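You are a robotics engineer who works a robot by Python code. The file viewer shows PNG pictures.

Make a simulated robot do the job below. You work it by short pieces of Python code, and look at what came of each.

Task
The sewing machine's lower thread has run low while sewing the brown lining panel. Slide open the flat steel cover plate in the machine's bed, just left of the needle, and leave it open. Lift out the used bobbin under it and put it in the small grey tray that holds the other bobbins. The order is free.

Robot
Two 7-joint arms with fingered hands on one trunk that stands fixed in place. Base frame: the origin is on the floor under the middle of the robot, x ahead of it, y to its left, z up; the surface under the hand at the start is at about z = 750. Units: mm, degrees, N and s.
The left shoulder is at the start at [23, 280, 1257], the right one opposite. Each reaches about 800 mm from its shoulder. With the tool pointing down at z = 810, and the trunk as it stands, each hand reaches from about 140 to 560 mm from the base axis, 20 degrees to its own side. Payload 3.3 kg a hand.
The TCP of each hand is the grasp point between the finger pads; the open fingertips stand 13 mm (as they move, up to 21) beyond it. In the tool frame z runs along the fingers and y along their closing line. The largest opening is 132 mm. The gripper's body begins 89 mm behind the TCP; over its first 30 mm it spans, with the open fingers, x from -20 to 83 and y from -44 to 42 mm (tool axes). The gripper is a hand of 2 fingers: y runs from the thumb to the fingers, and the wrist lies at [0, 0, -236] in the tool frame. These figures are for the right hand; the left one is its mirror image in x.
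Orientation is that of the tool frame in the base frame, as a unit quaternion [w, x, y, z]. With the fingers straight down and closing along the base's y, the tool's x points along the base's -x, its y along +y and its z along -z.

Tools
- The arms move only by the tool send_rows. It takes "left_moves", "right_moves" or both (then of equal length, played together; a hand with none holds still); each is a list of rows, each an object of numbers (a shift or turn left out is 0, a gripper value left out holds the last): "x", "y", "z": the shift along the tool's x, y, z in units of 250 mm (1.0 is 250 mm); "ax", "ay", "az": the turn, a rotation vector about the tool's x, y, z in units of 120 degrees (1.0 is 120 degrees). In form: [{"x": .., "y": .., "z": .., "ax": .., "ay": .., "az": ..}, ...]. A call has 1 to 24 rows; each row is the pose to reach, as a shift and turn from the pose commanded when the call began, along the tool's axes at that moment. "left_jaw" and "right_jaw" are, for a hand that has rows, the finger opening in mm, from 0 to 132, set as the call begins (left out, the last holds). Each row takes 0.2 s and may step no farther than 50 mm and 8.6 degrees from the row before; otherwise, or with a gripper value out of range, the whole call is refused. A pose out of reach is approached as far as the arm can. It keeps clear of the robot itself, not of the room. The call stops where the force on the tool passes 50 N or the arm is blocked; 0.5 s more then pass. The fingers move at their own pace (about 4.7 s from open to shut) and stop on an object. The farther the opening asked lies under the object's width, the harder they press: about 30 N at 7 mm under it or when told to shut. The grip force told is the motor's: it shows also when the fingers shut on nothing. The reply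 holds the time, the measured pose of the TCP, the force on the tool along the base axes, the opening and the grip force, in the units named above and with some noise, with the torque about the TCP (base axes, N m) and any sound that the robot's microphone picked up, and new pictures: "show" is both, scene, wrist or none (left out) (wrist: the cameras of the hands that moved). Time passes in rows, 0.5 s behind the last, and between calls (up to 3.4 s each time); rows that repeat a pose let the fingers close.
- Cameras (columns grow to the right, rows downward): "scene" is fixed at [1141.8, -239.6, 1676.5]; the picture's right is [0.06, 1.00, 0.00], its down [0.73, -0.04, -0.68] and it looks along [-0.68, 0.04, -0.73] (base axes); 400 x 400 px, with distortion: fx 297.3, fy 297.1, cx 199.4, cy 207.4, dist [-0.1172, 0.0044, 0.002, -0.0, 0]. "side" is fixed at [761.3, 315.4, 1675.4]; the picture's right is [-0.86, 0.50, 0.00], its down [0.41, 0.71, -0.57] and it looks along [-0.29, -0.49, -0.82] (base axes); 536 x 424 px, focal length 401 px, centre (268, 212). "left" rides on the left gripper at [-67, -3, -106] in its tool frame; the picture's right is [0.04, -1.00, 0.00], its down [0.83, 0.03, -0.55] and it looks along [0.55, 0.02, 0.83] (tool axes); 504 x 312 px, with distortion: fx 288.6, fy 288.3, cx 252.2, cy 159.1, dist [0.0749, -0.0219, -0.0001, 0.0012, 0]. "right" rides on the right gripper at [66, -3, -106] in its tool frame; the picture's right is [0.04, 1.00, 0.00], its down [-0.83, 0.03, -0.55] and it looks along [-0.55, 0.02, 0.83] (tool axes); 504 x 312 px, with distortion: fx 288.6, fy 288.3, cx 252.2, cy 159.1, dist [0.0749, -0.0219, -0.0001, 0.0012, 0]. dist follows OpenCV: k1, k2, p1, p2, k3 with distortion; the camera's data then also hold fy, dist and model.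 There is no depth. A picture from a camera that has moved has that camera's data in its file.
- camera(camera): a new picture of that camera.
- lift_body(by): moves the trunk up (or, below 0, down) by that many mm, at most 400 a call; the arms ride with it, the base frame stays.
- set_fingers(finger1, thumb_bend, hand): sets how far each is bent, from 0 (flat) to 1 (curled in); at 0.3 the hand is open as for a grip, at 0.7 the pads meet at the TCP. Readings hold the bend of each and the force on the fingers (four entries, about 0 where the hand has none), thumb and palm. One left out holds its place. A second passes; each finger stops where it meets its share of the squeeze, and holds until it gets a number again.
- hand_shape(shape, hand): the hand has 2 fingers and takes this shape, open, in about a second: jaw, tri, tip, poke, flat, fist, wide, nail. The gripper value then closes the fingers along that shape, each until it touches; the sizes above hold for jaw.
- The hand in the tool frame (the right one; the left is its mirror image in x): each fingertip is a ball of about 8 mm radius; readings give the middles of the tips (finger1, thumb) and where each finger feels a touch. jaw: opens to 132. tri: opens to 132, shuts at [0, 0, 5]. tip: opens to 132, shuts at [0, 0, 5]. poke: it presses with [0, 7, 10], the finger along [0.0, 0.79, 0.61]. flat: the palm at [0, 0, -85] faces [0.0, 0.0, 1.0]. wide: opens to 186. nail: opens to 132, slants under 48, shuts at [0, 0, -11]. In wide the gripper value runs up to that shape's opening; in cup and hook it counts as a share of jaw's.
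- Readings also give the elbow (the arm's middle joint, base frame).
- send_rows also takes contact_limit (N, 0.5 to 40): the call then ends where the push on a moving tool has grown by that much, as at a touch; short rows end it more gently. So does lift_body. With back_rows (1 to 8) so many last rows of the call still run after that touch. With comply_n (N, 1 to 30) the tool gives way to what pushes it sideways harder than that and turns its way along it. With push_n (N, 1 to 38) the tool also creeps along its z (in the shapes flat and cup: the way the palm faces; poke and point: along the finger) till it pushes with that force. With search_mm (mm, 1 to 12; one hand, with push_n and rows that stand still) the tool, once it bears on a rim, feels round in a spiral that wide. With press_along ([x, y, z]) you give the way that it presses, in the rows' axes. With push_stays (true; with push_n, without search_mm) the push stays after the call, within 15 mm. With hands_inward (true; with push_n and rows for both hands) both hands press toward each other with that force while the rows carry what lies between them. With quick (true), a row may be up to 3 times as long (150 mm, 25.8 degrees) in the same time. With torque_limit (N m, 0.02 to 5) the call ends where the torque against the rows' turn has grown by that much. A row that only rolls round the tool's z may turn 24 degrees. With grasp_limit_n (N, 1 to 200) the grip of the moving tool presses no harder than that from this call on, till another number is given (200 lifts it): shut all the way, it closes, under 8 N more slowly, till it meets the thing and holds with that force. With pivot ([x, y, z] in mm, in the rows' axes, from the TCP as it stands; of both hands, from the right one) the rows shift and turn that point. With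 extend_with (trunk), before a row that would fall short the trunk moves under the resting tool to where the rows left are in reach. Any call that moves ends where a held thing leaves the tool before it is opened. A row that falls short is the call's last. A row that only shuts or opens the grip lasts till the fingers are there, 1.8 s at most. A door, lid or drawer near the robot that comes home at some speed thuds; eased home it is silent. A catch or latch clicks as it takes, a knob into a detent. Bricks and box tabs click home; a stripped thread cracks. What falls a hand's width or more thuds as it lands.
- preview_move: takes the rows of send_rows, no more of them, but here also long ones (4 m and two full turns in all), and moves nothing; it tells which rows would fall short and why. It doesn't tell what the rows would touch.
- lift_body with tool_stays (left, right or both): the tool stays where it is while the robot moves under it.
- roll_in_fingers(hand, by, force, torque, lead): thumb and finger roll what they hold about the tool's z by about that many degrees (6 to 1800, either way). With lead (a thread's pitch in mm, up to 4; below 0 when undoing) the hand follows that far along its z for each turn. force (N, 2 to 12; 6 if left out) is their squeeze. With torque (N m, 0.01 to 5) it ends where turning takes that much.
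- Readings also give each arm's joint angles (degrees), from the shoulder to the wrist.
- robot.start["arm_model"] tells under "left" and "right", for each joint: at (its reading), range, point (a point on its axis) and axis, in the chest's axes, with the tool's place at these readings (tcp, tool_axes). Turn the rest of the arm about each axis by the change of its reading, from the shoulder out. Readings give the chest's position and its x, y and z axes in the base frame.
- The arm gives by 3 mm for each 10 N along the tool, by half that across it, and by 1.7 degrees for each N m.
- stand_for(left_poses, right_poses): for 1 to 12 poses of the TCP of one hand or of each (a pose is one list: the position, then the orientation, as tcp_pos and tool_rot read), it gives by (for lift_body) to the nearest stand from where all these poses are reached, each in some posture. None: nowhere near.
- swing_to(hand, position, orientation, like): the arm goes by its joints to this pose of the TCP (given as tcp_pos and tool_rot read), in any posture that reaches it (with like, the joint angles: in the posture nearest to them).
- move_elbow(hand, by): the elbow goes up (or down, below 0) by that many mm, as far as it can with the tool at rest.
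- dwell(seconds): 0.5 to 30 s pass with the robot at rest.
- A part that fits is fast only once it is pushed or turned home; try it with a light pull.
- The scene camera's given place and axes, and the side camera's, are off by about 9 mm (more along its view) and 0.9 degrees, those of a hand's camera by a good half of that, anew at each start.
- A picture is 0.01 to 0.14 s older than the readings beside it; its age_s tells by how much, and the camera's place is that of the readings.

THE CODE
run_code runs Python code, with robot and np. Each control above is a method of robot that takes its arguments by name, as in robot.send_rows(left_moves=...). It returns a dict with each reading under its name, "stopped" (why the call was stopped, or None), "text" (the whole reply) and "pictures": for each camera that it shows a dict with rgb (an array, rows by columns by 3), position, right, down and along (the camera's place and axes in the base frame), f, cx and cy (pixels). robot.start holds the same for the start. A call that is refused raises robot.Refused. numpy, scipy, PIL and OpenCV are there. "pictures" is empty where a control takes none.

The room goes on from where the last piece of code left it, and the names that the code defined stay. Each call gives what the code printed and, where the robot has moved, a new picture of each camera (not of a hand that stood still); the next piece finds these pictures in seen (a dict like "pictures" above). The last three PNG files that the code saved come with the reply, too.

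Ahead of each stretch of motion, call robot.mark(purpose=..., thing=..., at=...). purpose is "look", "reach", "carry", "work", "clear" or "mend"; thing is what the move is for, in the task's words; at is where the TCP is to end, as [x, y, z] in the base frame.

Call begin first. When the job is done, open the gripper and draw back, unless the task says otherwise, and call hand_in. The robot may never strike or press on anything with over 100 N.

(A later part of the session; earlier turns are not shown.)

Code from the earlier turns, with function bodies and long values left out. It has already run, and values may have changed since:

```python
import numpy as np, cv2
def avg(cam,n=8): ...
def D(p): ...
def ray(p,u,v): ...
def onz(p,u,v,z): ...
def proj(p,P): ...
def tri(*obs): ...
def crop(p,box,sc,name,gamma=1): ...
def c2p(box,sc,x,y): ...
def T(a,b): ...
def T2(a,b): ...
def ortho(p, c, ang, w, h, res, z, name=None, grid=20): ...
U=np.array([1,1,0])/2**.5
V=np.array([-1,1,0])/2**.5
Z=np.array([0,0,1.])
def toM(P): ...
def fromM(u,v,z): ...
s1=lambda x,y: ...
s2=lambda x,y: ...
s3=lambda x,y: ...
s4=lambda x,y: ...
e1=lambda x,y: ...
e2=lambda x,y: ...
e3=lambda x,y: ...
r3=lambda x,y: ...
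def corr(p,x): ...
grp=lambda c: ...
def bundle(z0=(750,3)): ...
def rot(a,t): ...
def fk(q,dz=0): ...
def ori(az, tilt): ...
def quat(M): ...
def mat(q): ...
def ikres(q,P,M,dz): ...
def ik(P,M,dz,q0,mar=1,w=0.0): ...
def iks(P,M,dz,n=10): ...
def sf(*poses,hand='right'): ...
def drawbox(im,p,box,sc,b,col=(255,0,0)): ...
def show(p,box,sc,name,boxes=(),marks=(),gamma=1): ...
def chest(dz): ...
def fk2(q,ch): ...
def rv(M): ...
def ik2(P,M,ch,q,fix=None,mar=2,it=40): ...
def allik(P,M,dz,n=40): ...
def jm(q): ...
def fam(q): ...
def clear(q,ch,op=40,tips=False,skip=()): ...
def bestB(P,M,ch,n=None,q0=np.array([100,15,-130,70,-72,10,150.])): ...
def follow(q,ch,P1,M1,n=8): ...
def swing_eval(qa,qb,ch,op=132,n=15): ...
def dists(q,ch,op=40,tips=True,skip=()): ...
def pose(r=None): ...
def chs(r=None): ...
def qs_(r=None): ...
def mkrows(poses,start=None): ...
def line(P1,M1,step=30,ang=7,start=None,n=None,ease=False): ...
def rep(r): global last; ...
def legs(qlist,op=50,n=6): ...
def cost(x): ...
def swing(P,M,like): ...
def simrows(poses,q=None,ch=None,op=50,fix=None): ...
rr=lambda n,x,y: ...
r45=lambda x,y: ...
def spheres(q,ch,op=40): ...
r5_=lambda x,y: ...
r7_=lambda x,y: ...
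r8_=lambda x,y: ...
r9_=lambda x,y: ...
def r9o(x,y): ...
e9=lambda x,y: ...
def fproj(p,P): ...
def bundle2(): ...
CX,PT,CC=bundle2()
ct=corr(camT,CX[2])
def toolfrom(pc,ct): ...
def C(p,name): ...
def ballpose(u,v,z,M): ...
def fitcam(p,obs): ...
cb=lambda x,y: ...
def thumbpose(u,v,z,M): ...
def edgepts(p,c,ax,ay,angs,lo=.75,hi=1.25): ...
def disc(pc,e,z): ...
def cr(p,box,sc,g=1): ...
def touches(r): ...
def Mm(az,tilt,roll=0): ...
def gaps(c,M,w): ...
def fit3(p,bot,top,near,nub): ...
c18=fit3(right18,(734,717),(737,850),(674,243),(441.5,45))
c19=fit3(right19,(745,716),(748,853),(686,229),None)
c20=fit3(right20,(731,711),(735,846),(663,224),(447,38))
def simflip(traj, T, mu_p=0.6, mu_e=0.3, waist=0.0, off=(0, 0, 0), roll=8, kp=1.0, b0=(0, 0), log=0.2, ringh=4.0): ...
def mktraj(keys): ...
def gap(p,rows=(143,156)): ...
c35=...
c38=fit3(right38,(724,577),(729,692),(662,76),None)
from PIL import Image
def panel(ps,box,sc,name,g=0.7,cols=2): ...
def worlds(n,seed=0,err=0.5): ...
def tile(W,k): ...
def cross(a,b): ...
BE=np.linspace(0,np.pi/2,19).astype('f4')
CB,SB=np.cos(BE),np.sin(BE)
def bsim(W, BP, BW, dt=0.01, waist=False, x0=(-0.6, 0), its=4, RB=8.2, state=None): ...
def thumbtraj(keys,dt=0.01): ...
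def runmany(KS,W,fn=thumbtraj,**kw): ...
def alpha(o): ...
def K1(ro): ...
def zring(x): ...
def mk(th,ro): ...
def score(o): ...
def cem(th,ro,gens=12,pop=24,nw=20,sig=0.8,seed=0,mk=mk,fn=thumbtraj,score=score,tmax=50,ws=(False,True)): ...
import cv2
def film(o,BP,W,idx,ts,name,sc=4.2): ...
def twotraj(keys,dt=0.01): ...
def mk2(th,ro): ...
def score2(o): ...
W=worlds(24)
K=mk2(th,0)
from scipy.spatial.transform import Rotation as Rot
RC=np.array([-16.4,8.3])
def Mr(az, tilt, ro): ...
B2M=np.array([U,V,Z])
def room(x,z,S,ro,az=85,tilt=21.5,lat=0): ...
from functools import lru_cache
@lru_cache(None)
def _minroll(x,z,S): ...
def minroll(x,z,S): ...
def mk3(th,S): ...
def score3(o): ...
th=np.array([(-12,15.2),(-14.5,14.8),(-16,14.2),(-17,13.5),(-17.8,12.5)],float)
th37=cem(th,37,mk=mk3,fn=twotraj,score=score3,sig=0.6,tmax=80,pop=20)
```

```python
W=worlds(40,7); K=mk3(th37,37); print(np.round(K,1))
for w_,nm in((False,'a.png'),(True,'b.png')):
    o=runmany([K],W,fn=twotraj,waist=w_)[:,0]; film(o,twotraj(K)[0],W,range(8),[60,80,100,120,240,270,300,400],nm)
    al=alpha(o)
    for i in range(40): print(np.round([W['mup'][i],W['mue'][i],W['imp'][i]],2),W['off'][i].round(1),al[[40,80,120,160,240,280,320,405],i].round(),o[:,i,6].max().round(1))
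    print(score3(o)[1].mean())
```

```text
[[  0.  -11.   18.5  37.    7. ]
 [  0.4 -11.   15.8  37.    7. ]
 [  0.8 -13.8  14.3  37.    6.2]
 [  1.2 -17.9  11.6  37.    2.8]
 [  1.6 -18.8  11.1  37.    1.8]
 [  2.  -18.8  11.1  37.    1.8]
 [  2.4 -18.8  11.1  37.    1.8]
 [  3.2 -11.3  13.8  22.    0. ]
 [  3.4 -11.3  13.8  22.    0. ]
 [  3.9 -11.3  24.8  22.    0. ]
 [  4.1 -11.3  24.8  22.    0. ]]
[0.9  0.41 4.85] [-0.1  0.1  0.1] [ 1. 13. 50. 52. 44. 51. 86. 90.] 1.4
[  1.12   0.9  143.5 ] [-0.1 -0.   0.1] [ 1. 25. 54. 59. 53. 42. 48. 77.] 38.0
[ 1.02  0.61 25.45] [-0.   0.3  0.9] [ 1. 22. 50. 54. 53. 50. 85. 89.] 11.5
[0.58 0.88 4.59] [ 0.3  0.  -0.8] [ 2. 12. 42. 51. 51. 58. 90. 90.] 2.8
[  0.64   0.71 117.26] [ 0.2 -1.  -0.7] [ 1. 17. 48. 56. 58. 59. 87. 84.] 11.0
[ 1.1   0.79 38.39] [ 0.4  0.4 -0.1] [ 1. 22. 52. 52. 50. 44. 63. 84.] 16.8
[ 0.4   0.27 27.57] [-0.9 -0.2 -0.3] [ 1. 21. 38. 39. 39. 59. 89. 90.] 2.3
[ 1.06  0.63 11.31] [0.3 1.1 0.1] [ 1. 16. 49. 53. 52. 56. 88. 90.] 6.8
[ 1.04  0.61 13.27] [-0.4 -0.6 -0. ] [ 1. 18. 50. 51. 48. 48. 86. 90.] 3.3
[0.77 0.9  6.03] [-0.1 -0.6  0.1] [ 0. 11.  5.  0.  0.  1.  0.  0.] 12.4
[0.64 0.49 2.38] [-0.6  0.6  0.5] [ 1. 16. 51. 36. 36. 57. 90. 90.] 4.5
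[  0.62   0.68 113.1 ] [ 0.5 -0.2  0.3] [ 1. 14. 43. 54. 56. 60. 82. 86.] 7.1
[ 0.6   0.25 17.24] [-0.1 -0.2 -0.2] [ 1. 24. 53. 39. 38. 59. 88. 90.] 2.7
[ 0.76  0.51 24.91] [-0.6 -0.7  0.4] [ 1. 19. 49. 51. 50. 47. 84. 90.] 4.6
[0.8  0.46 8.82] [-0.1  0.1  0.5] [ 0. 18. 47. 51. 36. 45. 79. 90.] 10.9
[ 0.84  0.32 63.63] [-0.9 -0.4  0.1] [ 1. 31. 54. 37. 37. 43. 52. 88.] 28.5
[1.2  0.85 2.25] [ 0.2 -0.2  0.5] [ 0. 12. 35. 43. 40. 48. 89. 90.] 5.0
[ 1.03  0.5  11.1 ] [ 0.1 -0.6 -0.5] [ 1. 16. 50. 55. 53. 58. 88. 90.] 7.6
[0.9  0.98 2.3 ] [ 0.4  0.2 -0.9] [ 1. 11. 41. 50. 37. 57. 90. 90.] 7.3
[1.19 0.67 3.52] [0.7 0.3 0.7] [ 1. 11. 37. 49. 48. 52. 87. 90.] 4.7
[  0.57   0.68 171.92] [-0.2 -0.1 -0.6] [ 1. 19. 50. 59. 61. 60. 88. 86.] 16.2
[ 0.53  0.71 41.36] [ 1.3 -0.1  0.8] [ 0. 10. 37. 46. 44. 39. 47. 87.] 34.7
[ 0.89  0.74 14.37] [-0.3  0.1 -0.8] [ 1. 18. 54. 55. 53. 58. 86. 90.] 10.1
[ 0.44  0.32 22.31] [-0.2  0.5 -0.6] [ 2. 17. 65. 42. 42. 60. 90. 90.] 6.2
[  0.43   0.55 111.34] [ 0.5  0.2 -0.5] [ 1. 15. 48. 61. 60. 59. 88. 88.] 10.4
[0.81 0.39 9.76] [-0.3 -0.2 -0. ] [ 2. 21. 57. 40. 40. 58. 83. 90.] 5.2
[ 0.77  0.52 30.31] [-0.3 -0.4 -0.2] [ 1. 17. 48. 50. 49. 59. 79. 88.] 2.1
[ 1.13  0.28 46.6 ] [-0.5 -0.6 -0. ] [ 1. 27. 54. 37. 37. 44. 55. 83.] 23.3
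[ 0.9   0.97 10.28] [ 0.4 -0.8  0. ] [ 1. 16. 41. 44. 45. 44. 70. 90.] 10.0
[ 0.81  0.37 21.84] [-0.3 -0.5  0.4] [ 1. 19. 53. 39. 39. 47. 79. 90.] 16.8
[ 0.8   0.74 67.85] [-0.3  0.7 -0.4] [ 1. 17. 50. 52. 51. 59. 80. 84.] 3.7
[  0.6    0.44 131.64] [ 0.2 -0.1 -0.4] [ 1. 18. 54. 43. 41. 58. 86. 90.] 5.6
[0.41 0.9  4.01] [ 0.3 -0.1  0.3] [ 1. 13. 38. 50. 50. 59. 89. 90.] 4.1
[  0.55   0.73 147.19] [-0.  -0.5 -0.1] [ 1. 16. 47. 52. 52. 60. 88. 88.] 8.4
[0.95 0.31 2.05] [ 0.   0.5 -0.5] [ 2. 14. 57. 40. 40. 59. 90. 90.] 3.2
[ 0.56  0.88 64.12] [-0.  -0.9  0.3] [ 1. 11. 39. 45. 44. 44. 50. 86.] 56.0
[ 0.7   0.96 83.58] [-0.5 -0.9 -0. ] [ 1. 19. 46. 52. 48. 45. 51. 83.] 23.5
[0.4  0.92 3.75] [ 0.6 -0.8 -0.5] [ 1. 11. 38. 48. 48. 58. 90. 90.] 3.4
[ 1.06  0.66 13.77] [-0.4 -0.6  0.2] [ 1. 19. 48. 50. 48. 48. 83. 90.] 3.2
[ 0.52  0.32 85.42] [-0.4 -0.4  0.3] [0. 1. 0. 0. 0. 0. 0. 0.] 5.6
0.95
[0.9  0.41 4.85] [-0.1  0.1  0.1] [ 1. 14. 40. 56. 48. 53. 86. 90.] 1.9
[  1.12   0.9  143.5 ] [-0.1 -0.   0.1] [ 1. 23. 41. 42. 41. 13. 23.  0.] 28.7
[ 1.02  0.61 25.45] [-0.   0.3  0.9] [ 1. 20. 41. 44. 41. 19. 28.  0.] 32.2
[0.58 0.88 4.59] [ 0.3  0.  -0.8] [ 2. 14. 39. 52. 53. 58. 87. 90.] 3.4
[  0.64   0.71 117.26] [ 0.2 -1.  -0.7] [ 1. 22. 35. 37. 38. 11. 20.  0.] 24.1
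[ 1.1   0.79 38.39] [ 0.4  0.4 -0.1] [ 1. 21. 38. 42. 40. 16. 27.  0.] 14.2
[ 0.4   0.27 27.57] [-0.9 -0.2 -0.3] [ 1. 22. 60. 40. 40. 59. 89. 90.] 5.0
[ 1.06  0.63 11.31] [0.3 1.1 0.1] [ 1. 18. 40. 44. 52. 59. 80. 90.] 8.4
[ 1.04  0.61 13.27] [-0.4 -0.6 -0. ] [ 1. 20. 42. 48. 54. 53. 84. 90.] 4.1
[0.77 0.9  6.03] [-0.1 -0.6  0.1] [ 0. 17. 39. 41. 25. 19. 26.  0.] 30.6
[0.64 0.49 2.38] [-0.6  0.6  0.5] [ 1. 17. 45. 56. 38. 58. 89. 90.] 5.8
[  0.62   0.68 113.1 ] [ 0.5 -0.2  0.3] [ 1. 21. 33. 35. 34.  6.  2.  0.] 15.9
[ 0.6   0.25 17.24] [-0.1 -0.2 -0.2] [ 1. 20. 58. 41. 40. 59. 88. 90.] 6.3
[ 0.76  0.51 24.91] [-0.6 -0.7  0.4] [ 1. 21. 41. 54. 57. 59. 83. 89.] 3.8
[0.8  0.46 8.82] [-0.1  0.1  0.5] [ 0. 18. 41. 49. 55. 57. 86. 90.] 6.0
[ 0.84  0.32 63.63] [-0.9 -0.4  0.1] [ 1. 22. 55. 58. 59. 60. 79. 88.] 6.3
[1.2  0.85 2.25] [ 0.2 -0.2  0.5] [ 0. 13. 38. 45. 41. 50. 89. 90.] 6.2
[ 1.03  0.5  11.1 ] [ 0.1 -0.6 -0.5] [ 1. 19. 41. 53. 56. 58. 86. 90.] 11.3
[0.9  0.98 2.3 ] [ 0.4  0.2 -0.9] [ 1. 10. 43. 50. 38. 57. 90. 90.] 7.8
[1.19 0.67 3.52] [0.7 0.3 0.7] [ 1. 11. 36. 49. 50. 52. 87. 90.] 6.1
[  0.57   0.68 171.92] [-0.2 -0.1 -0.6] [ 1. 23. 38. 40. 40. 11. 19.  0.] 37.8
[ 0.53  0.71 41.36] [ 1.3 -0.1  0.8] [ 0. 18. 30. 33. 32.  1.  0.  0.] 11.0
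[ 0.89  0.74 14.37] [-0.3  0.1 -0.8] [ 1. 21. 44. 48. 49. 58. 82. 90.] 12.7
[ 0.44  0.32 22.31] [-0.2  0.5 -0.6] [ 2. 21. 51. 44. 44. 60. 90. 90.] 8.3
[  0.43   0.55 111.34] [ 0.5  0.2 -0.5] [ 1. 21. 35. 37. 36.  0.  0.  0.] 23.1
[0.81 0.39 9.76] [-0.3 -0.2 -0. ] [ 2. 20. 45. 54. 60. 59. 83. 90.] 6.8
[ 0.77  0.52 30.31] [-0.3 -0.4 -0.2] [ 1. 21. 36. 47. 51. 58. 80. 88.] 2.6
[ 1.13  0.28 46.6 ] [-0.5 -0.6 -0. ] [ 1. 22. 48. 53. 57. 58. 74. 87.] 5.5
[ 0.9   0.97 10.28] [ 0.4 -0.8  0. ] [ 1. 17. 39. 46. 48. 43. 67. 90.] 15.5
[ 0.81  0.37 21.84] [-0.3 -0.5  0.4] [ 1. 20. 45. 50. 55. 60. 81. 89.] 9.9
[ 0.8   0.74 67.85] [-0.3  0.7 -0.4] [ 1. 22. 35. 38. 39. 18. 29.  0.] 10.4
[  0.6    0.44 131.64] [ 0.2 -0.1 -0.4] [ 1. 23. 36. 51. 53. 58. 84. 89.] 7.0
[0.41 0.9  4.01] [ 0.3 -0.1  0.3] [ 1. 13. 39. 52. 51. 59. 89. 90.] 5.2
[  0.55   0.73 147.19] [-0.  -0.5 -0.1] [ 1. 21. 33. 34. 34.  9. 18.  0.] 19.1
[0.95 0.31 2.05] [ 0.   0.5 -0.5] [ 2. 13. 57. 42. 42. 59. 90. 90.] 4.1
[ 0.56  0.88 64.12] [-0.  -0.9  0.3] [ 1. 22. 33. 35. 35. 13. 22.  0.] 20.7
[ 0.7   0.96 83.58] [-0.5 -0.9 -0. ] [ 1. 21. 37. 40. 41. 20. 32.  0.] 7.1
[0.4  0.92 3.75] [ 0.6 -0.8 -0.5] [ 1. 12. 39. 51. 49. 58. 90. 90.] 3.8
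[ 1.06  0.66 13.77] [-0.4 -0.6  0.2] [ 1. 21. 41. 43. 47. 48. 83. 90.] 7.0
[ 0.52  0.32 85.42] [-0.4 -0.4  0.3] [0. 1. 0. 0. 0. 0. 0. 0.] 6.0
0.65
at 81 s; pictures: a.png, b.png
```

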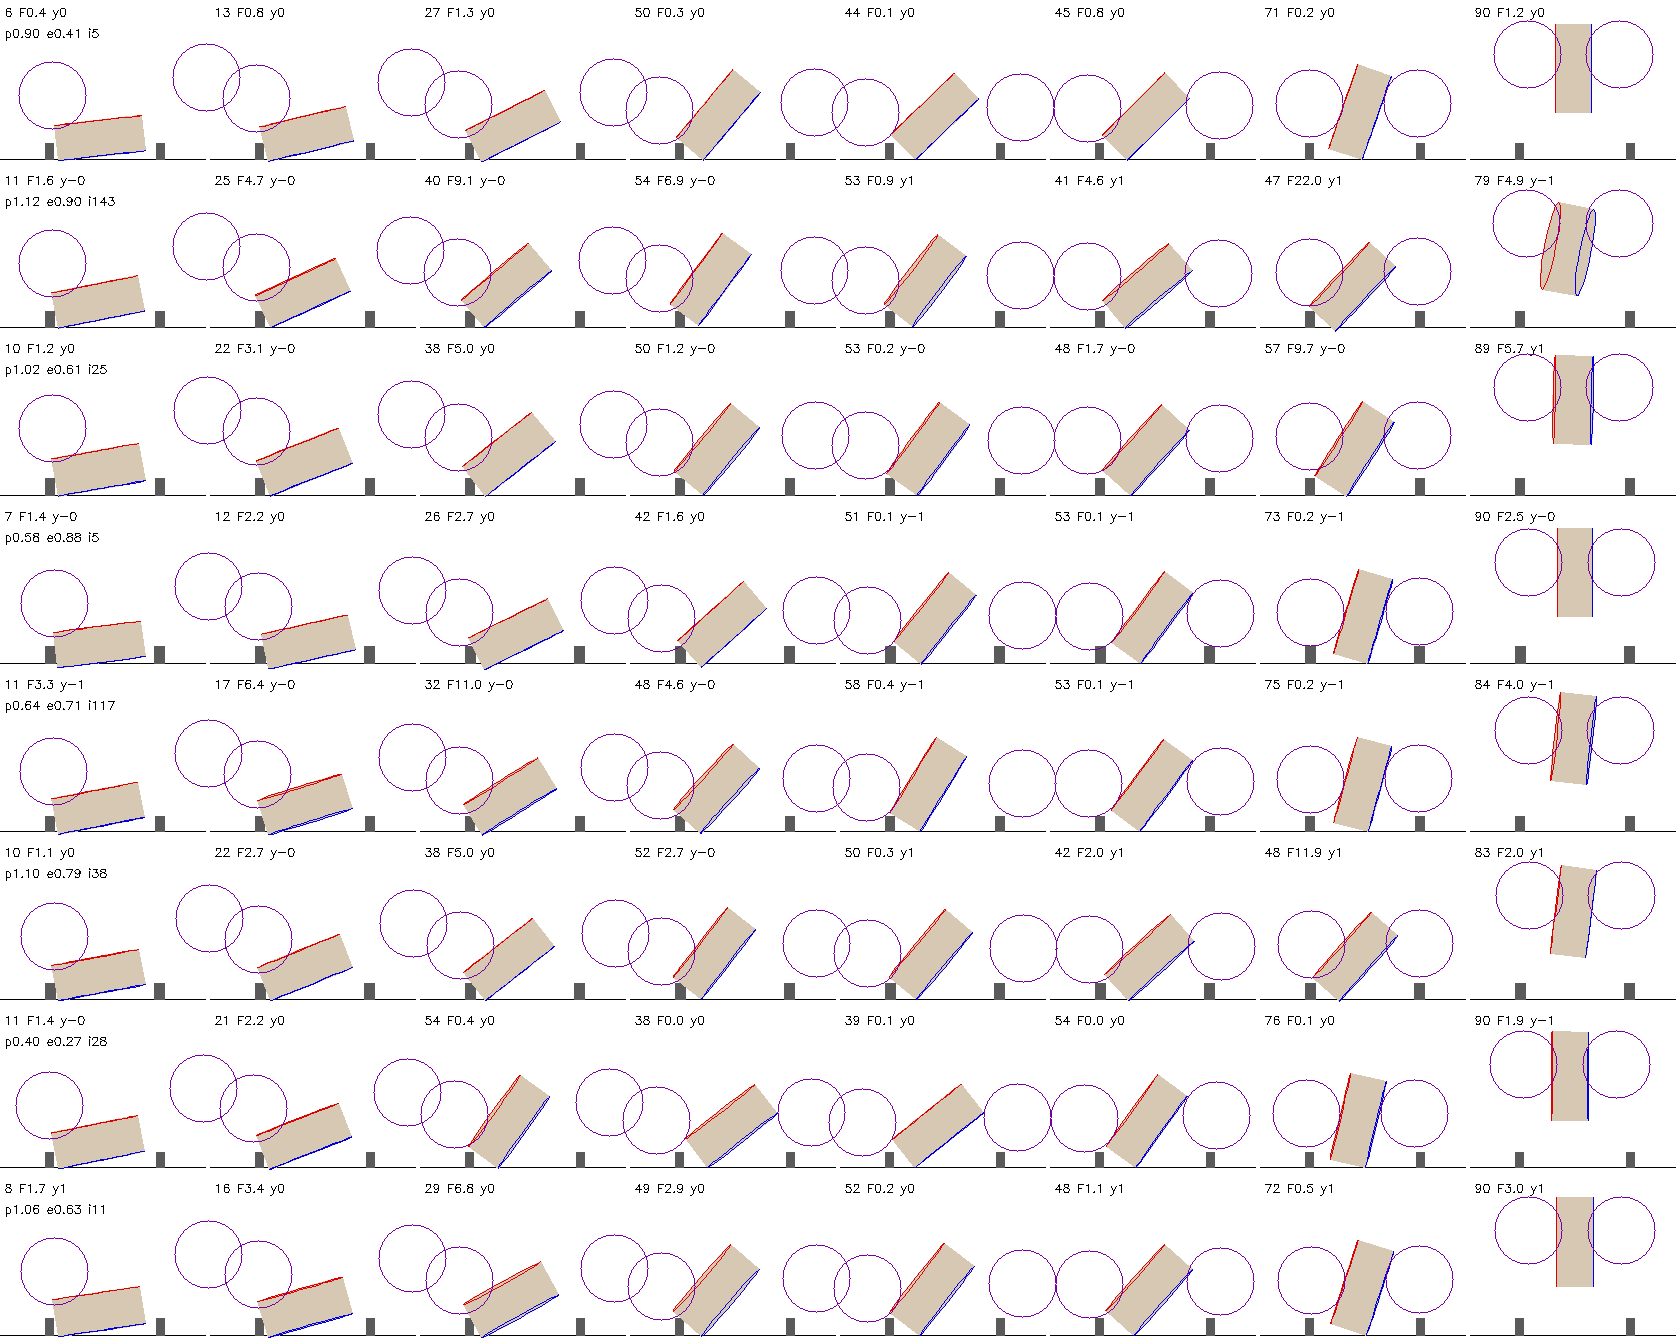

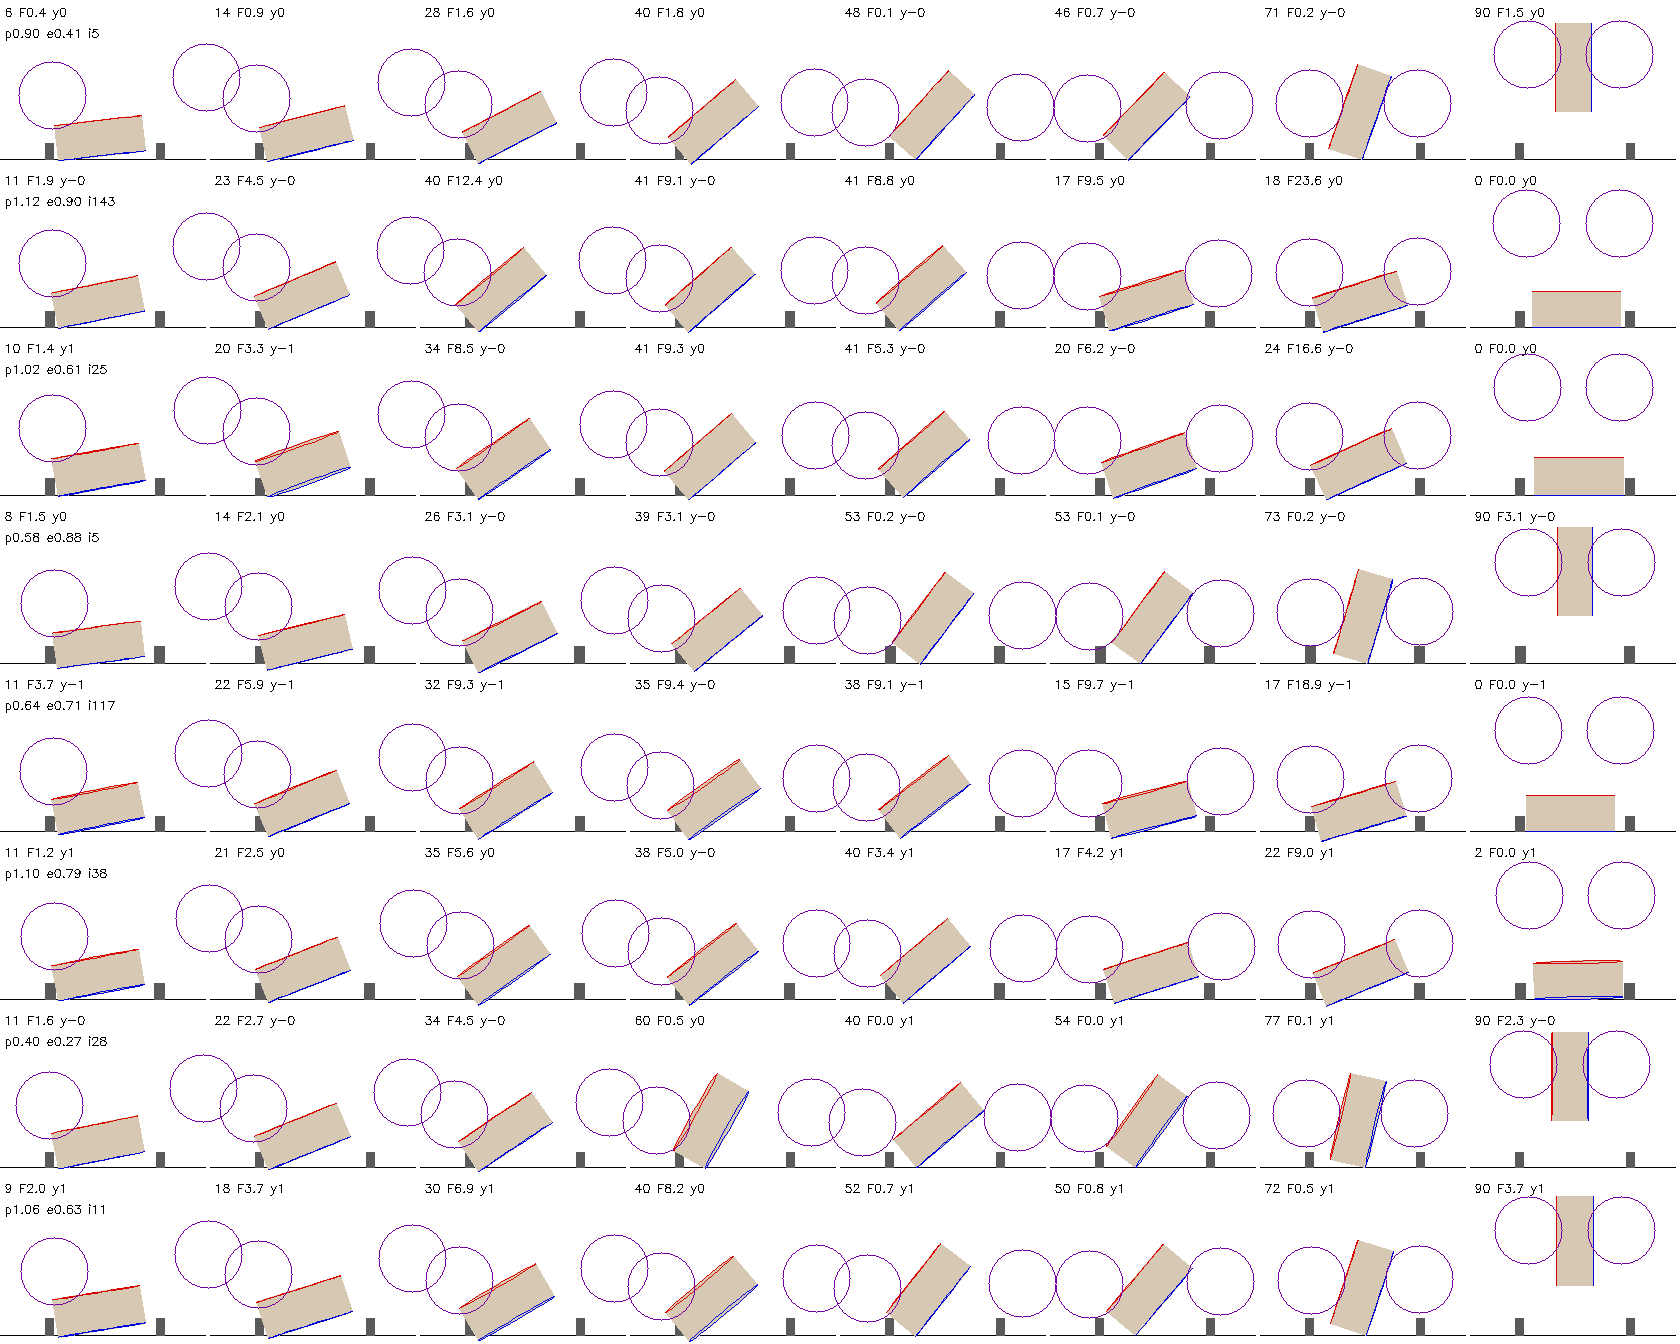

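```python
print({k:np.round(v,3) for k,v in ct.items() if k!='rgb' and not isinstance(v,str)})
print(PT)
for nm in('c18','c19','c20','c21','c29','c35','c38'):
    pc_=globals()[nm]; P,M=toolfrom(pc_,ct); print(nm,np.round(toM(P),1),np.round(M[:,2],3),np.round(M[:,1],3))
def circ(p,c,r,n=48):
    d=c-np.array(p['position']); d/=np.linalg.norm(d); a=np.cross(d,p['down']); a/=np.linalg.norm(a); b=np.cross(d,a)
    return [c+r*(a*np.cos(t)+b*np.sin(t)) for t in np.linspace(0,2*np.pi,n)]
def hcirc(u,v,z,r,n=48): return [fromM(u+r*np.cos(t),v+r*np.sin(t),z) for t in np.linspace(0,2*np.pi,n)]
def dots(im,p,box,sc,pts,col):
    for P in pts:
        x,y=np.ravel(proj(p,P))[:2]; cv2.circle(im,(int(round((x-box[0]+.5)*sc-.5)),int(round((y-box[1]+.5)*sc-.5))),1,col,-1)
ims=[]
box=(162,85,342,215)
for pc_,w in((c18,20),(c20,15),(c38,19),(c35,20)):
    im=np.array(cr(pc_,box,5,0.7)).astype('uint8').copy()
    for s_ in(-1,1): dots(im,ct,box,5,circ(ct,np.array([0,s_*(w/2+8.2)-0.4,5.]),8.2),(255,255,0))
    dots(im,pc_,box,5,hcirc(-16.4,8.3,747,10.5),(255,0,0))
    dots(im,pc_,box,5,hcirc(-16.4,8.3,742.6,14.2),(0,255,0)); dots(im,pc_,box,5,hcirc(-16.4,8.3,742.6,12.2),(0,255,255))
    ims.append(im)
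Image.fromarray(np.vstack([np.hstack(ims[:2]),np.hstack(ims[2:])])).save('a.png')
```

```text
{'position': array([  65.354,   -4.702, -102.879]), 'right': array([0.041, 0.999, 0.003]), 'down': array([-0.833,  0.036, -0.552]), 'along': array([-0.552,  0.02 ,  0.834]), 'f': np.float64(288.6), 'cx': np.float64(252.2), 'cy': np.float64(159.1), 'fy': np.float64(288.3), 'dist': array([ 0.075, -0.022, -0.   ,  0.001,  0.   ]), 'age_s': np.float64(0.053)}
{'nub': array([ 452.47960126, -320.68718234,  753.97373727]), 'pl_ob': array([ 481.68190269, -334.19910719,  754.03533988]), 'cloth_c': array([ 480.92122684, -283.43287266,  754.40489695]), 'lever_end': array([ 488.21143419, -394.99097613,  820.24954853]), 'lever_hub': array([ 442.06476316, -347.26218537,  823.38209741]), 'dot1': array([ 393.66404653, -406.78120495, 1002.69500228]), 'dot2': array([ 392.68964065, -384.699588  , 1002.66500776]), 'dot3': array([ 339.86885887, -452.19736408,  991.99467882]), 'dot4': array([ 307.94701523, -470.02468005,  992.14291507]), 'pin_top': array([ 329.19472102, -469.94233486, 1035.90220041]), 'pin_base': array([ 328.64965493, -470.38722425,  992.06193317]), 'winder': array([ 274.80096836, -509.16473913,  992.17229617]), 'oil': array([ 194.29614225, -591.96824605,  999.43792787]), 'knob_top': array([ 438.91422119, -353.53813502, 1041.38237318]), 'tens_up': array([ 336.87255207, -362.34489075,  975.76258087]), 'tens_lo': array([ 346.5573469 , -352.52393166,  870.76305072]), 'zip': array([ 358.80997236, -291.01075446,  755.61430351]), 'tag': array([ 258.33113096, -295.31983055,  754.6597276 ]), 'bobA': array([ 496.36295412, -633.62092347,  763.44810347]), 'bobB': array([ 462.03661731, -652.28921577,  764.78143961]), 'bobC': array([ 521.00246146, -671.69531448,  764.3554583 ]), 'bobD': array([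 486.09734724, -690.56866407,  765.00343676]), 'bobE': array([ 544.4580767 , -708.89292429,  765.03096751]), 'bobF': array([ 510.24799918, -728.39680858,  765.1412408 ]), 'tr1': array([ 499.57420251, -598.2741604 ,  755.90993323]), 'tr2': array([ 430.66130914, -641.41930065,  761.43513178]), 'tr3': array([ 505.19658183, -766.2809789 ,  761.4889761 ]), 'tr4': array([ 580.60393653, -717.40418371,  765.21053019]), 'brush': array([ 661.12914466, -484.09921263,  759.11505157]), 'screw1': array([ 451.1577637 , -334.11882021,  976.15472965]), 'screw2': array([ 459.74289497, -349.21492456,  911.37608968]), 'clothn': array([ 332.34747801, -171.54613371,  754.52030118]), 'clothm': array([ 366.45255014, -142.26194644,  754.64416472]), 'thumb': array([ 280.66468155, -507.50208191, 1027.37122442]), 'fing': array([ 280.99870042, -358.59745798, 1027.94748175]), 'lab1': array([ 322.72009891, -413.89325986,  957.29879965]), 'lab2': array([ 241.93173564, -494.63399973,  955.57320716]), 'ln1': array([ 458.4048741 , -193.4980937 ,  752.41448924]), 'pl_ib': array([ 441.87080349, -375.4860627 ,  753.96798641]), 'hc_mid': array([ 421.54732469, -332.66418147,  848.02538259]), 'hole': array([ 437.1229084 , -335.72025693,  747.09268044]), 'pl_of': array([ 474.0358146 , -255.95110195,  753.75107393]), 'nub2': array([ 487.15385254, -284.5683427 ,  753.84430629]), 'pl_ob2': array([ 516.20419123, -297.97142449,  753.90182153]), 'pl_ib2': array([ 477.12755072, -337.58332838,  753.84093957]), 'pk_top': array([ 440.51793192, -367.26986304,  752.34109758]), 'pk_bot': array([ 440.41882451, -367.26527895,  739.57946679]), 'pl_x': array([ 449.17738651, -309.99094986,  754.02383579]), 'pk_near': array([ 437.30877787, -299.34595791,  752.5       ])}
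c18 [-15.1   9.2 752.8] [-0.025 -0.371 -0.929] [ 0.997 -0.075  0.003]
c19 [-17.6   8.  751. ] [-0.022 -0.372 -0.928] [ 0.997 -0.076  0.007]
c20 [-16.7   7.1 751.6] [-0.022 -0.374 -0.927] [ 0.997 -0.078  0.007]
c21 [-16.5   9.3 760.1] [-0.025 -0.372 -0.928] [ 0.997 -0.078  0.004]
c29 [-14.6  10.2 768.9] [-0.033 -0.363 -0.931] [ 0.996 -0.092  0.   ]
c35 [-16.4   7.7 756.9] [-0.035 -0.364 -0.931] [ 0.996 -0.092 -0.002]
c38 [-11.4  11.7 772.5] [-0.026 -0.365 -0.931] [ 0.997 -0.083  0.005]
Traceback (most recent call last):
  File "code79", line 16, in <module>
    for s_ in(-1,1): dots(im,ct,box,5,circ(ct,np.array([0,s_*(w/2+8.2)-0.4,5.]),8.2),(255,255,0))
                     ~~~~^^^^^^^^^^^^^^^^^^^^^^^^^^^^^^^^^^^^^^^^^^^^^^^^^^^^^^^^^^^^^^^^^^^^^^^^
  File "code79", line 11, in dots
    x,y=np.ravel(proj(p,P))[:2]; cv2.circle(im,(int(round((x-box[0]+.5)*sc-.5)),int(round((y-box[1]+.5)*sc-.5))),1,col,-1)
                 ~~~~^^^^^
  File "code2", line 19, in proj
    return cv2.projectPoints((P@M.T),np.zeros(3),np.zeros(3),K(p),D(p))[0][:,0]
                                                             ~^^^
TypeError: 'list' object is not callable
at 81 s; pictures: none, as the robot has not moved
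```

```python
def K(p): return np.array([[p['f'],0,p['cx']],[0,p.get('fy',p['f']),p['cy']],[0,0,1.]])
ims=[]
box=(162,85,342,215)
for pc_,w in((c18,20),(c19,20),(c38,19),(c35,20)):
    im=np.array(cr(pc_,box,5,0.7)).astype('uint8').copy()
    for s_ in(-1,1): dots(im,ct,box,5,circ(ct,np.array([0,s_*(w/2+8.2)-0.4,5.]),8.2),(255,255,0))
    dots(im,pc_,box,5,hcirc(-16.4,8.3,747,10.5),(255,0,0))
    dots(im,pc_,box,5,hcirc(-16.4,8.3,742.6,14.2),(0,255,0)); dots(im,pc_,box,5,hcirc(-16.4,8.3,742.6,12.2),(0,255,255))
    ims.append(im)
Image.fromarray(np.vstack([np.hstack(ims[:2]),np.hstack(ims[2:])])).save('a.png')
```

```text
at 81 s; pictures: a.png
```

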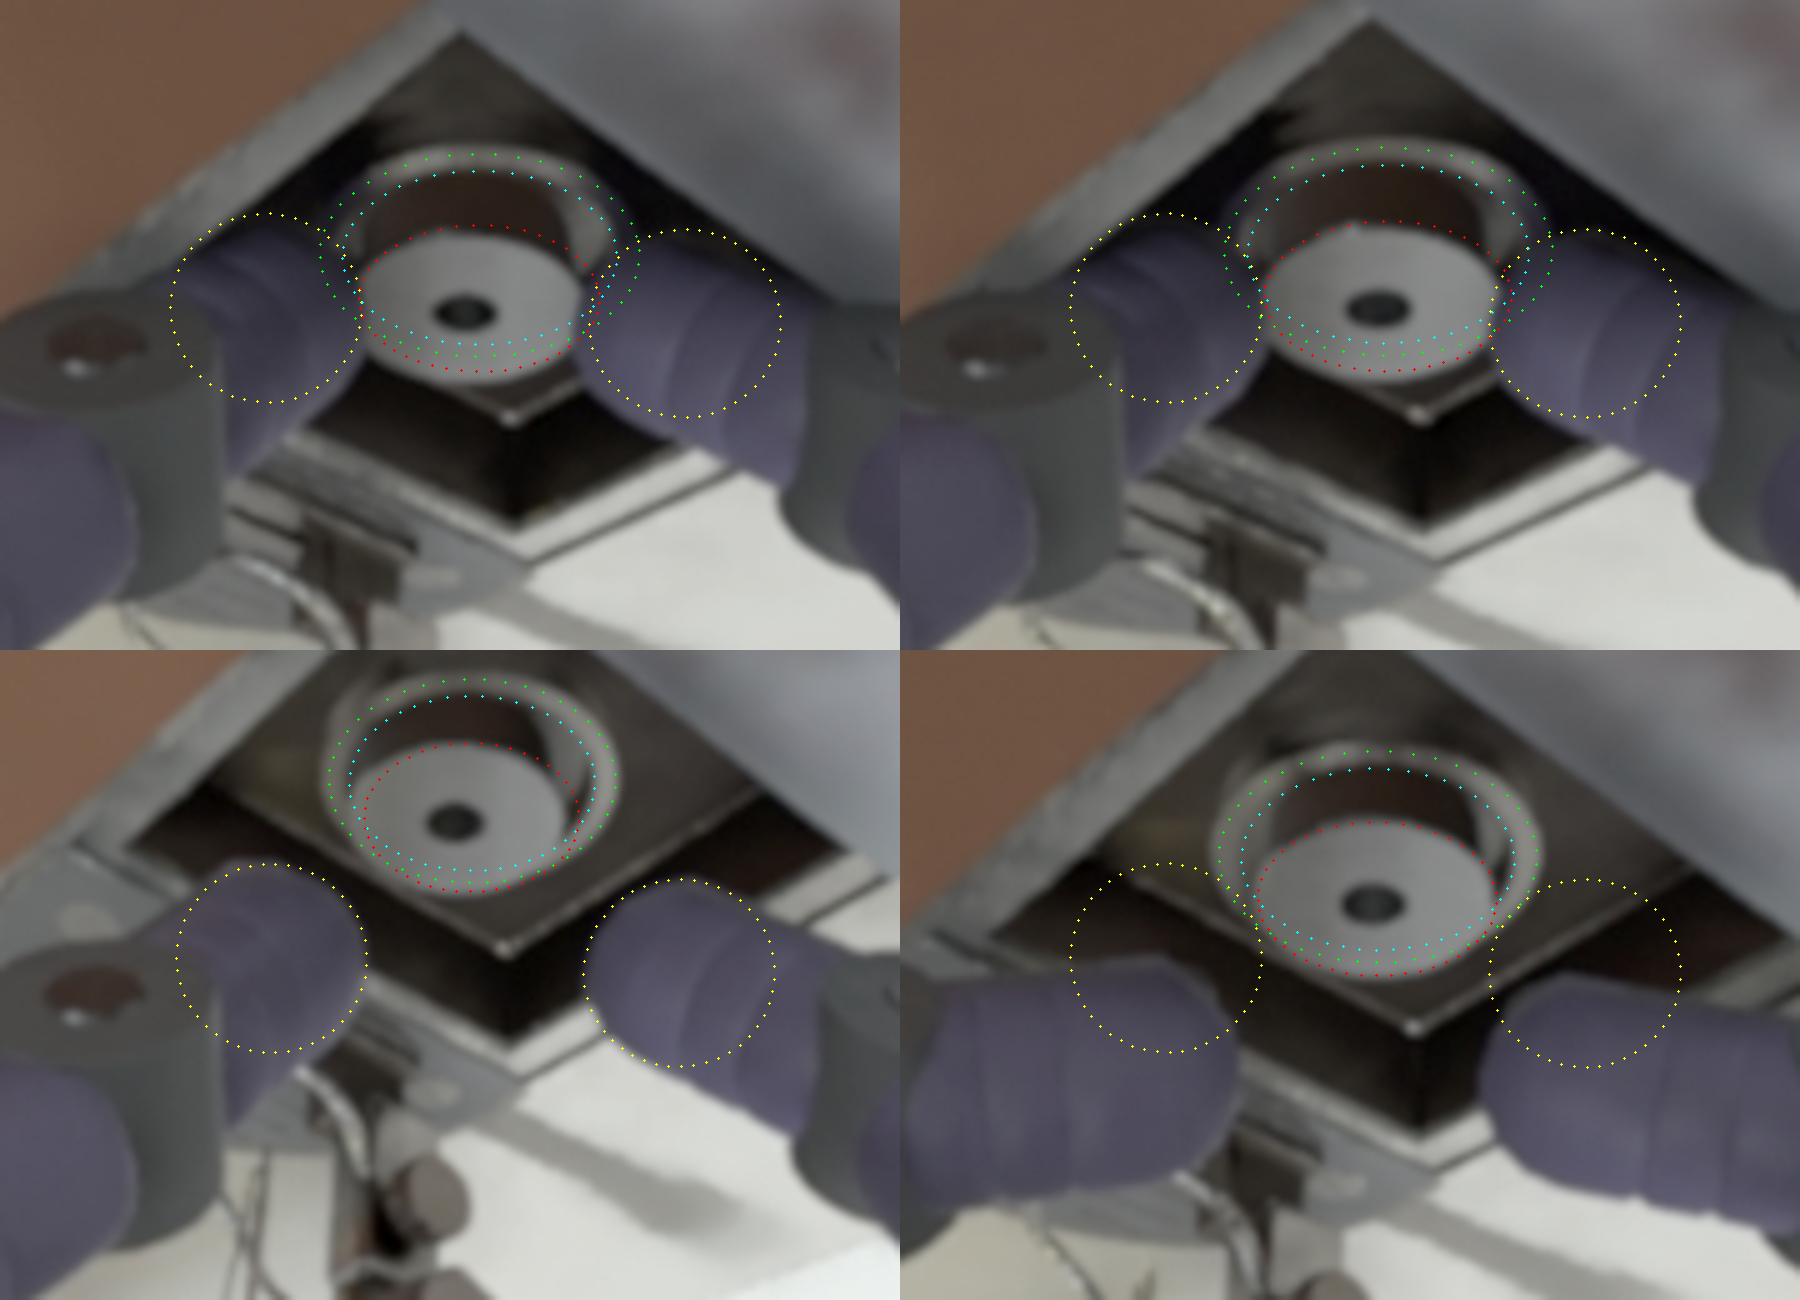

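```python
def worlds(n,seed=0,err=0.6):
    r=np.random.default_rng(seed)
    W=dict(mup=r.uniform(0.4,1.2,n),mue=r.uniform(0.2,1.0,n),imp=np.exp(r.uniform(np.log(2),np.log(200),n)),
           k0=np.exp(r.uniform(np.log(0.25),np.log(1.0),n)),ke=np.exp(r.uniform(np.log(1),np.log(15),n)),
           Rin=r.uniform(11.7,12.3,n),hr=r.uniform(3.3,4.3,n),m=r.uniform(2.5e-6,8e-6,n),ph=r.uniform(0,np.pi/6,n),
           off=r.normal(0,err,(n,3)),H=r.uniform(4.0,4.5,n),kx=1/r.uniform(0.3,1.5,n),kz=1/r.uniform(0.3,1.2,n))
    W['off'][:,2]+=2*W['H']-8.5
    return W
def bsim(W,BP,BW,dt=0.01,waist=False,x0=(-0.6,0),its=4,state=None):
    f=np.float32
    W={a:b.astype(f) for a,b in W.items()}; BP=BP.astype(f); BW=BW.astype(f)
    T_,B,nb,_=BP.shape; H=W['H']; R=f(10.5); RB=np.array([8.2,8.2,1.5,1.5],f); NO=np.array([[-0.6,0,-8.1],[-2,0,-8.1]],f)
    c=np.zeros((B,3),f); c[:,0]=x0[0]; c[:,1]=x0[1]; c[:,2]=H; a=np.zeros((B,3),f); a[:,2]=1; a[:,0]=1e-4
    if state is not None: c,a=state[0].astype(f).copy(),state[1].astype(f).copy()
    v=np.zeros((B,12)); ns=12; dl_=np.zeros((B,2,3),f); Kf=np.stack([W['kx'],0*H+4,W['kz']]*2,-1)
    an=W['ph'][:,None]+np.arange(ns,dtype=f)*f(2*np.pi/ns); er=np.stack([np.cos(an),np.sin(an),0*an],-1); et=np.stack([-np.sin(an),np.cos(an),0*an],-1)
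    ez=np.array([0,0,1],f); Md=np.concatenate([np.stack([W['m']]*3+[W['m']*40]*3,-1).astype(float)/dt,Kf*(0.04+dt)],1)
    parts=[(0*H,H,R)] if not waist else [(H-0.45,0*H+0.45,R),(0.45-H,0*H+0.45,R),(0*H,H-0.9,f(8.7))]
    out=np.zeros((T_,B,14),f); I6=np.eye(12)
    for t in range(T_):
        Ps=[];Ns=[];Rs=[];Vs=[];Ks=[];Mu=[]
        d=-ez+a*a[:,2:3]; d+=f(1e-6)*np.array([1,0,0],f); d/=np.linalg.norm(d,axis=1,keepdims=True); s=cross(a,d); sg=np.sign(a[:,2:3]); ha=a*H[:,None]*sg
        P=np.stack([c-ha+R*d,c+ha+R*d,c-ha+R*(-.5*d+.866*s),c-ha+R*(-.5*d-.866*s)],1)
        Ps.append(P);Ns.append(np.broadcast_to(ez,P.shape));Rs.append(-P[...,2]);Vs.append(0*P);Ks.append(W['ke'][:,None]+0*P[...,0]);Mu.append(W['mue'][:,None]+0*P[...,0])
        bp=BP[t]+W['off'][:,None]+dl_; bv=(BP[min(t+1,T_-1)]-BP[t])/f(dt); bp=np.concatenate([bp,bp+NO],1); bv=np.concatenate([bv,bv],1)
        for (o,hh,rr) in parts:
            cc=c+a*o[:,None]
            ar=(er*a[:,None]).sum(-1); cr_=(er*cc[:,None]).sum(-1)-W['Rin'][:,None]; cz=(cc[:,2]-W['hr'])[:,None]
            da=ar[...,None]*CB-a[:,2,None,None]*SB
            pen=cr_[...,None]*CB-cz[...,None]*SB+hh[:,None,None]*np.abs(da)+rr*np.sqrt(np.maximum(1-da*da,0))
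            ib=pen.argmin(-1); r=np.take_along_axis(pen,ib[...,None],-1)[...,0]; be=BE[ib]
            b2=np.arctan2(ar*sg,np.abs(a[:,2:3])); p2=cr_*np.cos(b2)-cz*np.sin(b2)+rr; u=(b2>0)&(p2<r); r=np.where(u,p2,r); be=np.where(u,b2,be)
            dn=er*np.cos(be)[...,None]-ez*np.sin(be)[...,None]; da=(dn*a[:,None]).sum(-1); q=dn-da[...,None]*a[:,None]; q/=np.linalg.norm(q,axis=-1,keepdims=True)+f(1e-6)
            sp=cc[:,None]+rr*q+(np.sign(da)*hh[:,None])[...,None]*a[:,None]
            ep=er*W['Rin'][:,None,None]+ez*W['hr'][:,None,None]+et*(sp*et).sum(-1,keepdims=True)
            P=np.where((u|((ib>0)&(ib<18)))[...,None],ep,sp)
            idx=np.argsort(-r,1)[:,:3]; g3=lambda X:np.take_along_axis(X,idx[...,None],1)
            P=g3(P);Ps.append(P);Ns.append(-g3(dn));Rs.append(np.take_along_axis(r,idx,1));Vs.append(0*P);Ks.append(W['ke'][:,None]+0*P[...,0]);Mu.append(W['mue'][:,None]+0*P[...,0])
        ne=sum(x.shape[1] for x in Rs); mub=np.stack([W['mup']]*2+[0*H+0.4]*2,-1)
        for (o,hh,rr) in parts:
            cc=c+a*o[:,None]; e=bp-cc[:,None]; z=(e*a[:,None]).sum(-1); q=e-z[...,None]*a[:,None]; ql=np.linalg.norm(q,axis=-1)+f(1e-6)
            P=cc[:,None]+np.clip(z,-hh[:,None],hh[:,None])[...,None]*a[:,None]+q*(np.minimum(ql,rr)/ql)[...,None]
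            n=P-bp; dl=np.linalg.norm(n,axis=-1)+f(1e-6); n/=dl[...,None]; r=RB-dl; ins=dl<1e-3; n=np.where(ins[...,None],-a[:,None],n); P=P+n*(np.maximum(r,0)/2)[...,None]
            Ps.append(P);Ns.append(n);Rs.append(r);Vs.append(bv+cross(BW[t][:,None],P-bp));Ks.append(W['k0'][:,None]*(1+(np.clip(r,0,3)/1.6)**3));Mu.append(mub)
        n2=sum(x.shape[1] for x in Rs)
        ql=np.hypot(bp[...,0],bp[...,1]); P=bp*(np.clip(ql,12.2,14.2)/ql)[...,None]; P[...,2]=np.minimum(bp[...,2],W['hr'][:,None]); n=bp-P; dl=np.linalg.norm(n,axis=-1)+f(1e-6); n/=dl[...,None]
        fl=bp[...,2]<dl; n=np.where(fl[...,None]|(dl<1e-3)[...,None],ez,n); r=RB-np.minimum(dl,bp[...,2])
        Ps.append(P);Ns.append(-n);Rs.append(r);Vs.append(bv);Ks.append(0*r+5);Mu.append(mub)
        P,N,r,Vo,K_,mu=[np.concatenate(x,1).astype(float) for x in(Ps,Ns,Rs,Vs,Ks,Mu)]
        L=P-c[:,None]; nc=P.shape[1]; ii=np.tile(np.arange(nc),3)[:,None]; mb=ii<n2; m0=(ii>=ne)&((ii-ne)%2==0); m1=(ii>=ne)&((ii-ne)%2==1)
        t1=cross(N,np.array([0.03,1,0.02])); t1/=np.linalg.norm(t1,axis=-1,keepdims=True)+1e-9; t2=cross(N,t1)
        D_=np.concatenate([N,t1,t2],1); J=np.concatenate([D_*mb,cross(np.concatenate([L]*3,1),D_)*mb,-D_*m0,-D_*m1],-1); vo=(D_*np.concatenate([Vo]*3,1)).sum(-1); JT=J.transpose(0,2,1)
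        tn=np.where(r>0,0.02+dt,dt); cmax=K_*0.02*W['imp'][:,None]
        rhs0=Md*v; rhs0[:,2]-=W['m']*9810; rhs0[:,6:]=-Kf*dl_.reshape(B,6); vv=v.copy()
        for it in range(its):
            u=(J@vv[...,None])[...,0]-vo; fn=np.maximum(K_*(r-tn*u[:,:nc]),0)
            if it==0: fs=fn=np.maximum(K_*r,0)
            fs=0.5*fs+0.5*fn
            vt=np.hypot(u[:,nc:2*nc],u[:,2*nc:])+1e-6; w=np.minimum(cmax,mu*fs/vt); act=fn>0
            ww=np.concatenate([K_*tn*act,w,w],1); b=ww*vo; b[:,:nc]+=K_*r*act
            A=(JT*ww[:,None])@J+Md[:,None]*I6
            vv=np.linalg.solve(A,(rhs0+(JT@b[...,None])[...,0])[...,None])[...,0]
        v=vv; sp=np.maximum(np.linalg.norm(v[:,:3],axis=1),8*np.linalg.norm(v[:,3:6],axis=1)); v[:,:6]*=np.minimum(1,0.35/dt/(sp+1e-9))[:,None]
        c=(c+v[:,:3]*dt).astype(f); a=(a+cross(v[:,3:6],a)*dt).astype(f); a/=np.linalg.norm(a,axis=1,keepdims=True); dl_=(dl_+v[:,6:].reshape(B,2,3)*dt).astype(f)
        out[t,:,:3]=c; out[t,:,3:6]=a; out[t,:,6]=fs[:,ne:n2].sum(1); out[t,:,7]=r[:,ne:n2].max(1); out[t,:,8:]=bp[:,:2].reshape(B,6)
    return out
def mk4(th,S):
    p=th.copy(); p[:,0]=np.maximum(p[:,0],-19); p[:,1]=np.maximum(p[:,1],8.0)
    ro=[minroll(x,z,S) for x,z in p]
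    KK=[(0,p[0,0],18.5,S,ro[0])]
    for i,(x,z) in enumerate(p): KK.append((0.4*(i+1),x,z,S,ro[i]))
    t,x,z,_,r=KK[-1]; S2=19; x2=x+(S-S2)/2-1.5; z2=11.5
    KK+=[(t+0.8,x,z,S,r),(t+1.6,x2,z2,S2,3),(t+1.8,x2,z2,S2,3),(t+2.4,x2,z2+13,S2,0),(t+2.5,x2,z2+13,S2,0)]
    return KK
th=np.array([(-12,15.5),(-14.5,13.5),(-17.9,10.5),(-18.8,9.5)],float)
th4=cem(th,37,mk=mk4,fn=twotraj,score=score3,sig=0.6,tmax=80,pop=20); print(th4.round(1).tolist()); print(np.round(mk4(th4,37),1))
```

```text
Traceback (most recent call last):
  File "code81", line 76, in <module>
    th4=cem(th,37,mk=mk4,fn=twotraj,score=score3,sig=0.6,tmax=80,pop=20); print(th4.round(1).tolist()); print(np.round(mk4(th4,37),1))
  File "code73", line 20, in cem
    s_,ok,F=score(runmany(KS,W if not w_ else worlds(nw//2,seed*100+g+50),fn=fn,waist=w_)); sc=sc+s_.mean(1)*(0.6 if not w_ else 0.4); oks.append(ok.mean())
                  ~~~~~~~^^^^^^^^^^^^^^^^^^^^^^^^^^^^^^^^^^^^^^^^^^^^^^^^^^^^^^^^^^^^^^^^
  File "code72", line 76, in runmany
    o=bsim(tile(W,len(KS)),BP,BW,**kw); return o.reshape(o.shape[0],len(KS),n,8)
                                               ~~~~~~~~~^^^^^^^^^^^^^^^^^^^^^^^^
ValueError: cannot reshape array of size 2296000 into shape (410,20,20,8)
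at 81 s; pictures: none, as the robot has not moved
```

```python
def runmany(KS,W,fn=twotraj,**kw):
    n=len(W['m']); tr=[fn(k) for k in KS]
    BP=np.concatenate([np.repeat(a[:,None],n,1) for a,b in tr],1); BW=np.concatenate([np.repeat(b[:,None],n,1) for a,b in tr],1)
    o=bsim(tile(W,len(KS)),BP,BW,**kw); return o.reshape(o.shape[0],len(KS),n,-1)
th4=cem(th,37,mk=mk4,fn=twotraj,score=score3,sig=0.7,tmax=100,pop=20,gens=14); print(th4.round(1).tolist()); print(np.round(mk4(th4,37),1))
```

```text
0 [0.93 1.2  0.58 0.48] 12
1 [1.23 1.37 0.82 0.56] 22
2 [1.32 1.44 0.81 0.68] 31
3 [1.36 1.52 0.88 0.66] 40
4 [1.16 1.24 0.82 0.42] 50
5 [1.31 1.5  0.8  0.72] 60
6 [1.27 1.42 0.73 0.7 ] 69
7 [1.4  1.5  0.94 0.64] 77
8 [1.48 1.62 0.97 0.72] 86
9 [1.5  1.61 0.91 0.9 ] 95
10 [1.52 1.59 0.99 0.78] 105
[[-11.0, 15.5], [-15.6, 11.2], [-21.5, 6.4], [-21.5, 5.8]]
[[  0.  -11.   18.5  37.    7.7]
 [  0.4 -11.   15.5  37.    7.7]
 [  0.8 -15.6  11.2  37.    8. ]
 [  1.2 -19.    8.   37.    5.4]
 [  1.6 -19.    8.   37.    5.4]
 [  2.4 -19.    8.   37.    5.4]
 [  3.2 -11.5  11.5  19.    3. ]
 [  3.4 -11.5  11.5  19.    3. ]
 [  4.  -11.5  24.5  19.    0. ]
 [  4.1 -11.5  24.5  19.    0. ]]
at 81 s; pictures: none, as the robot has not moved
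```

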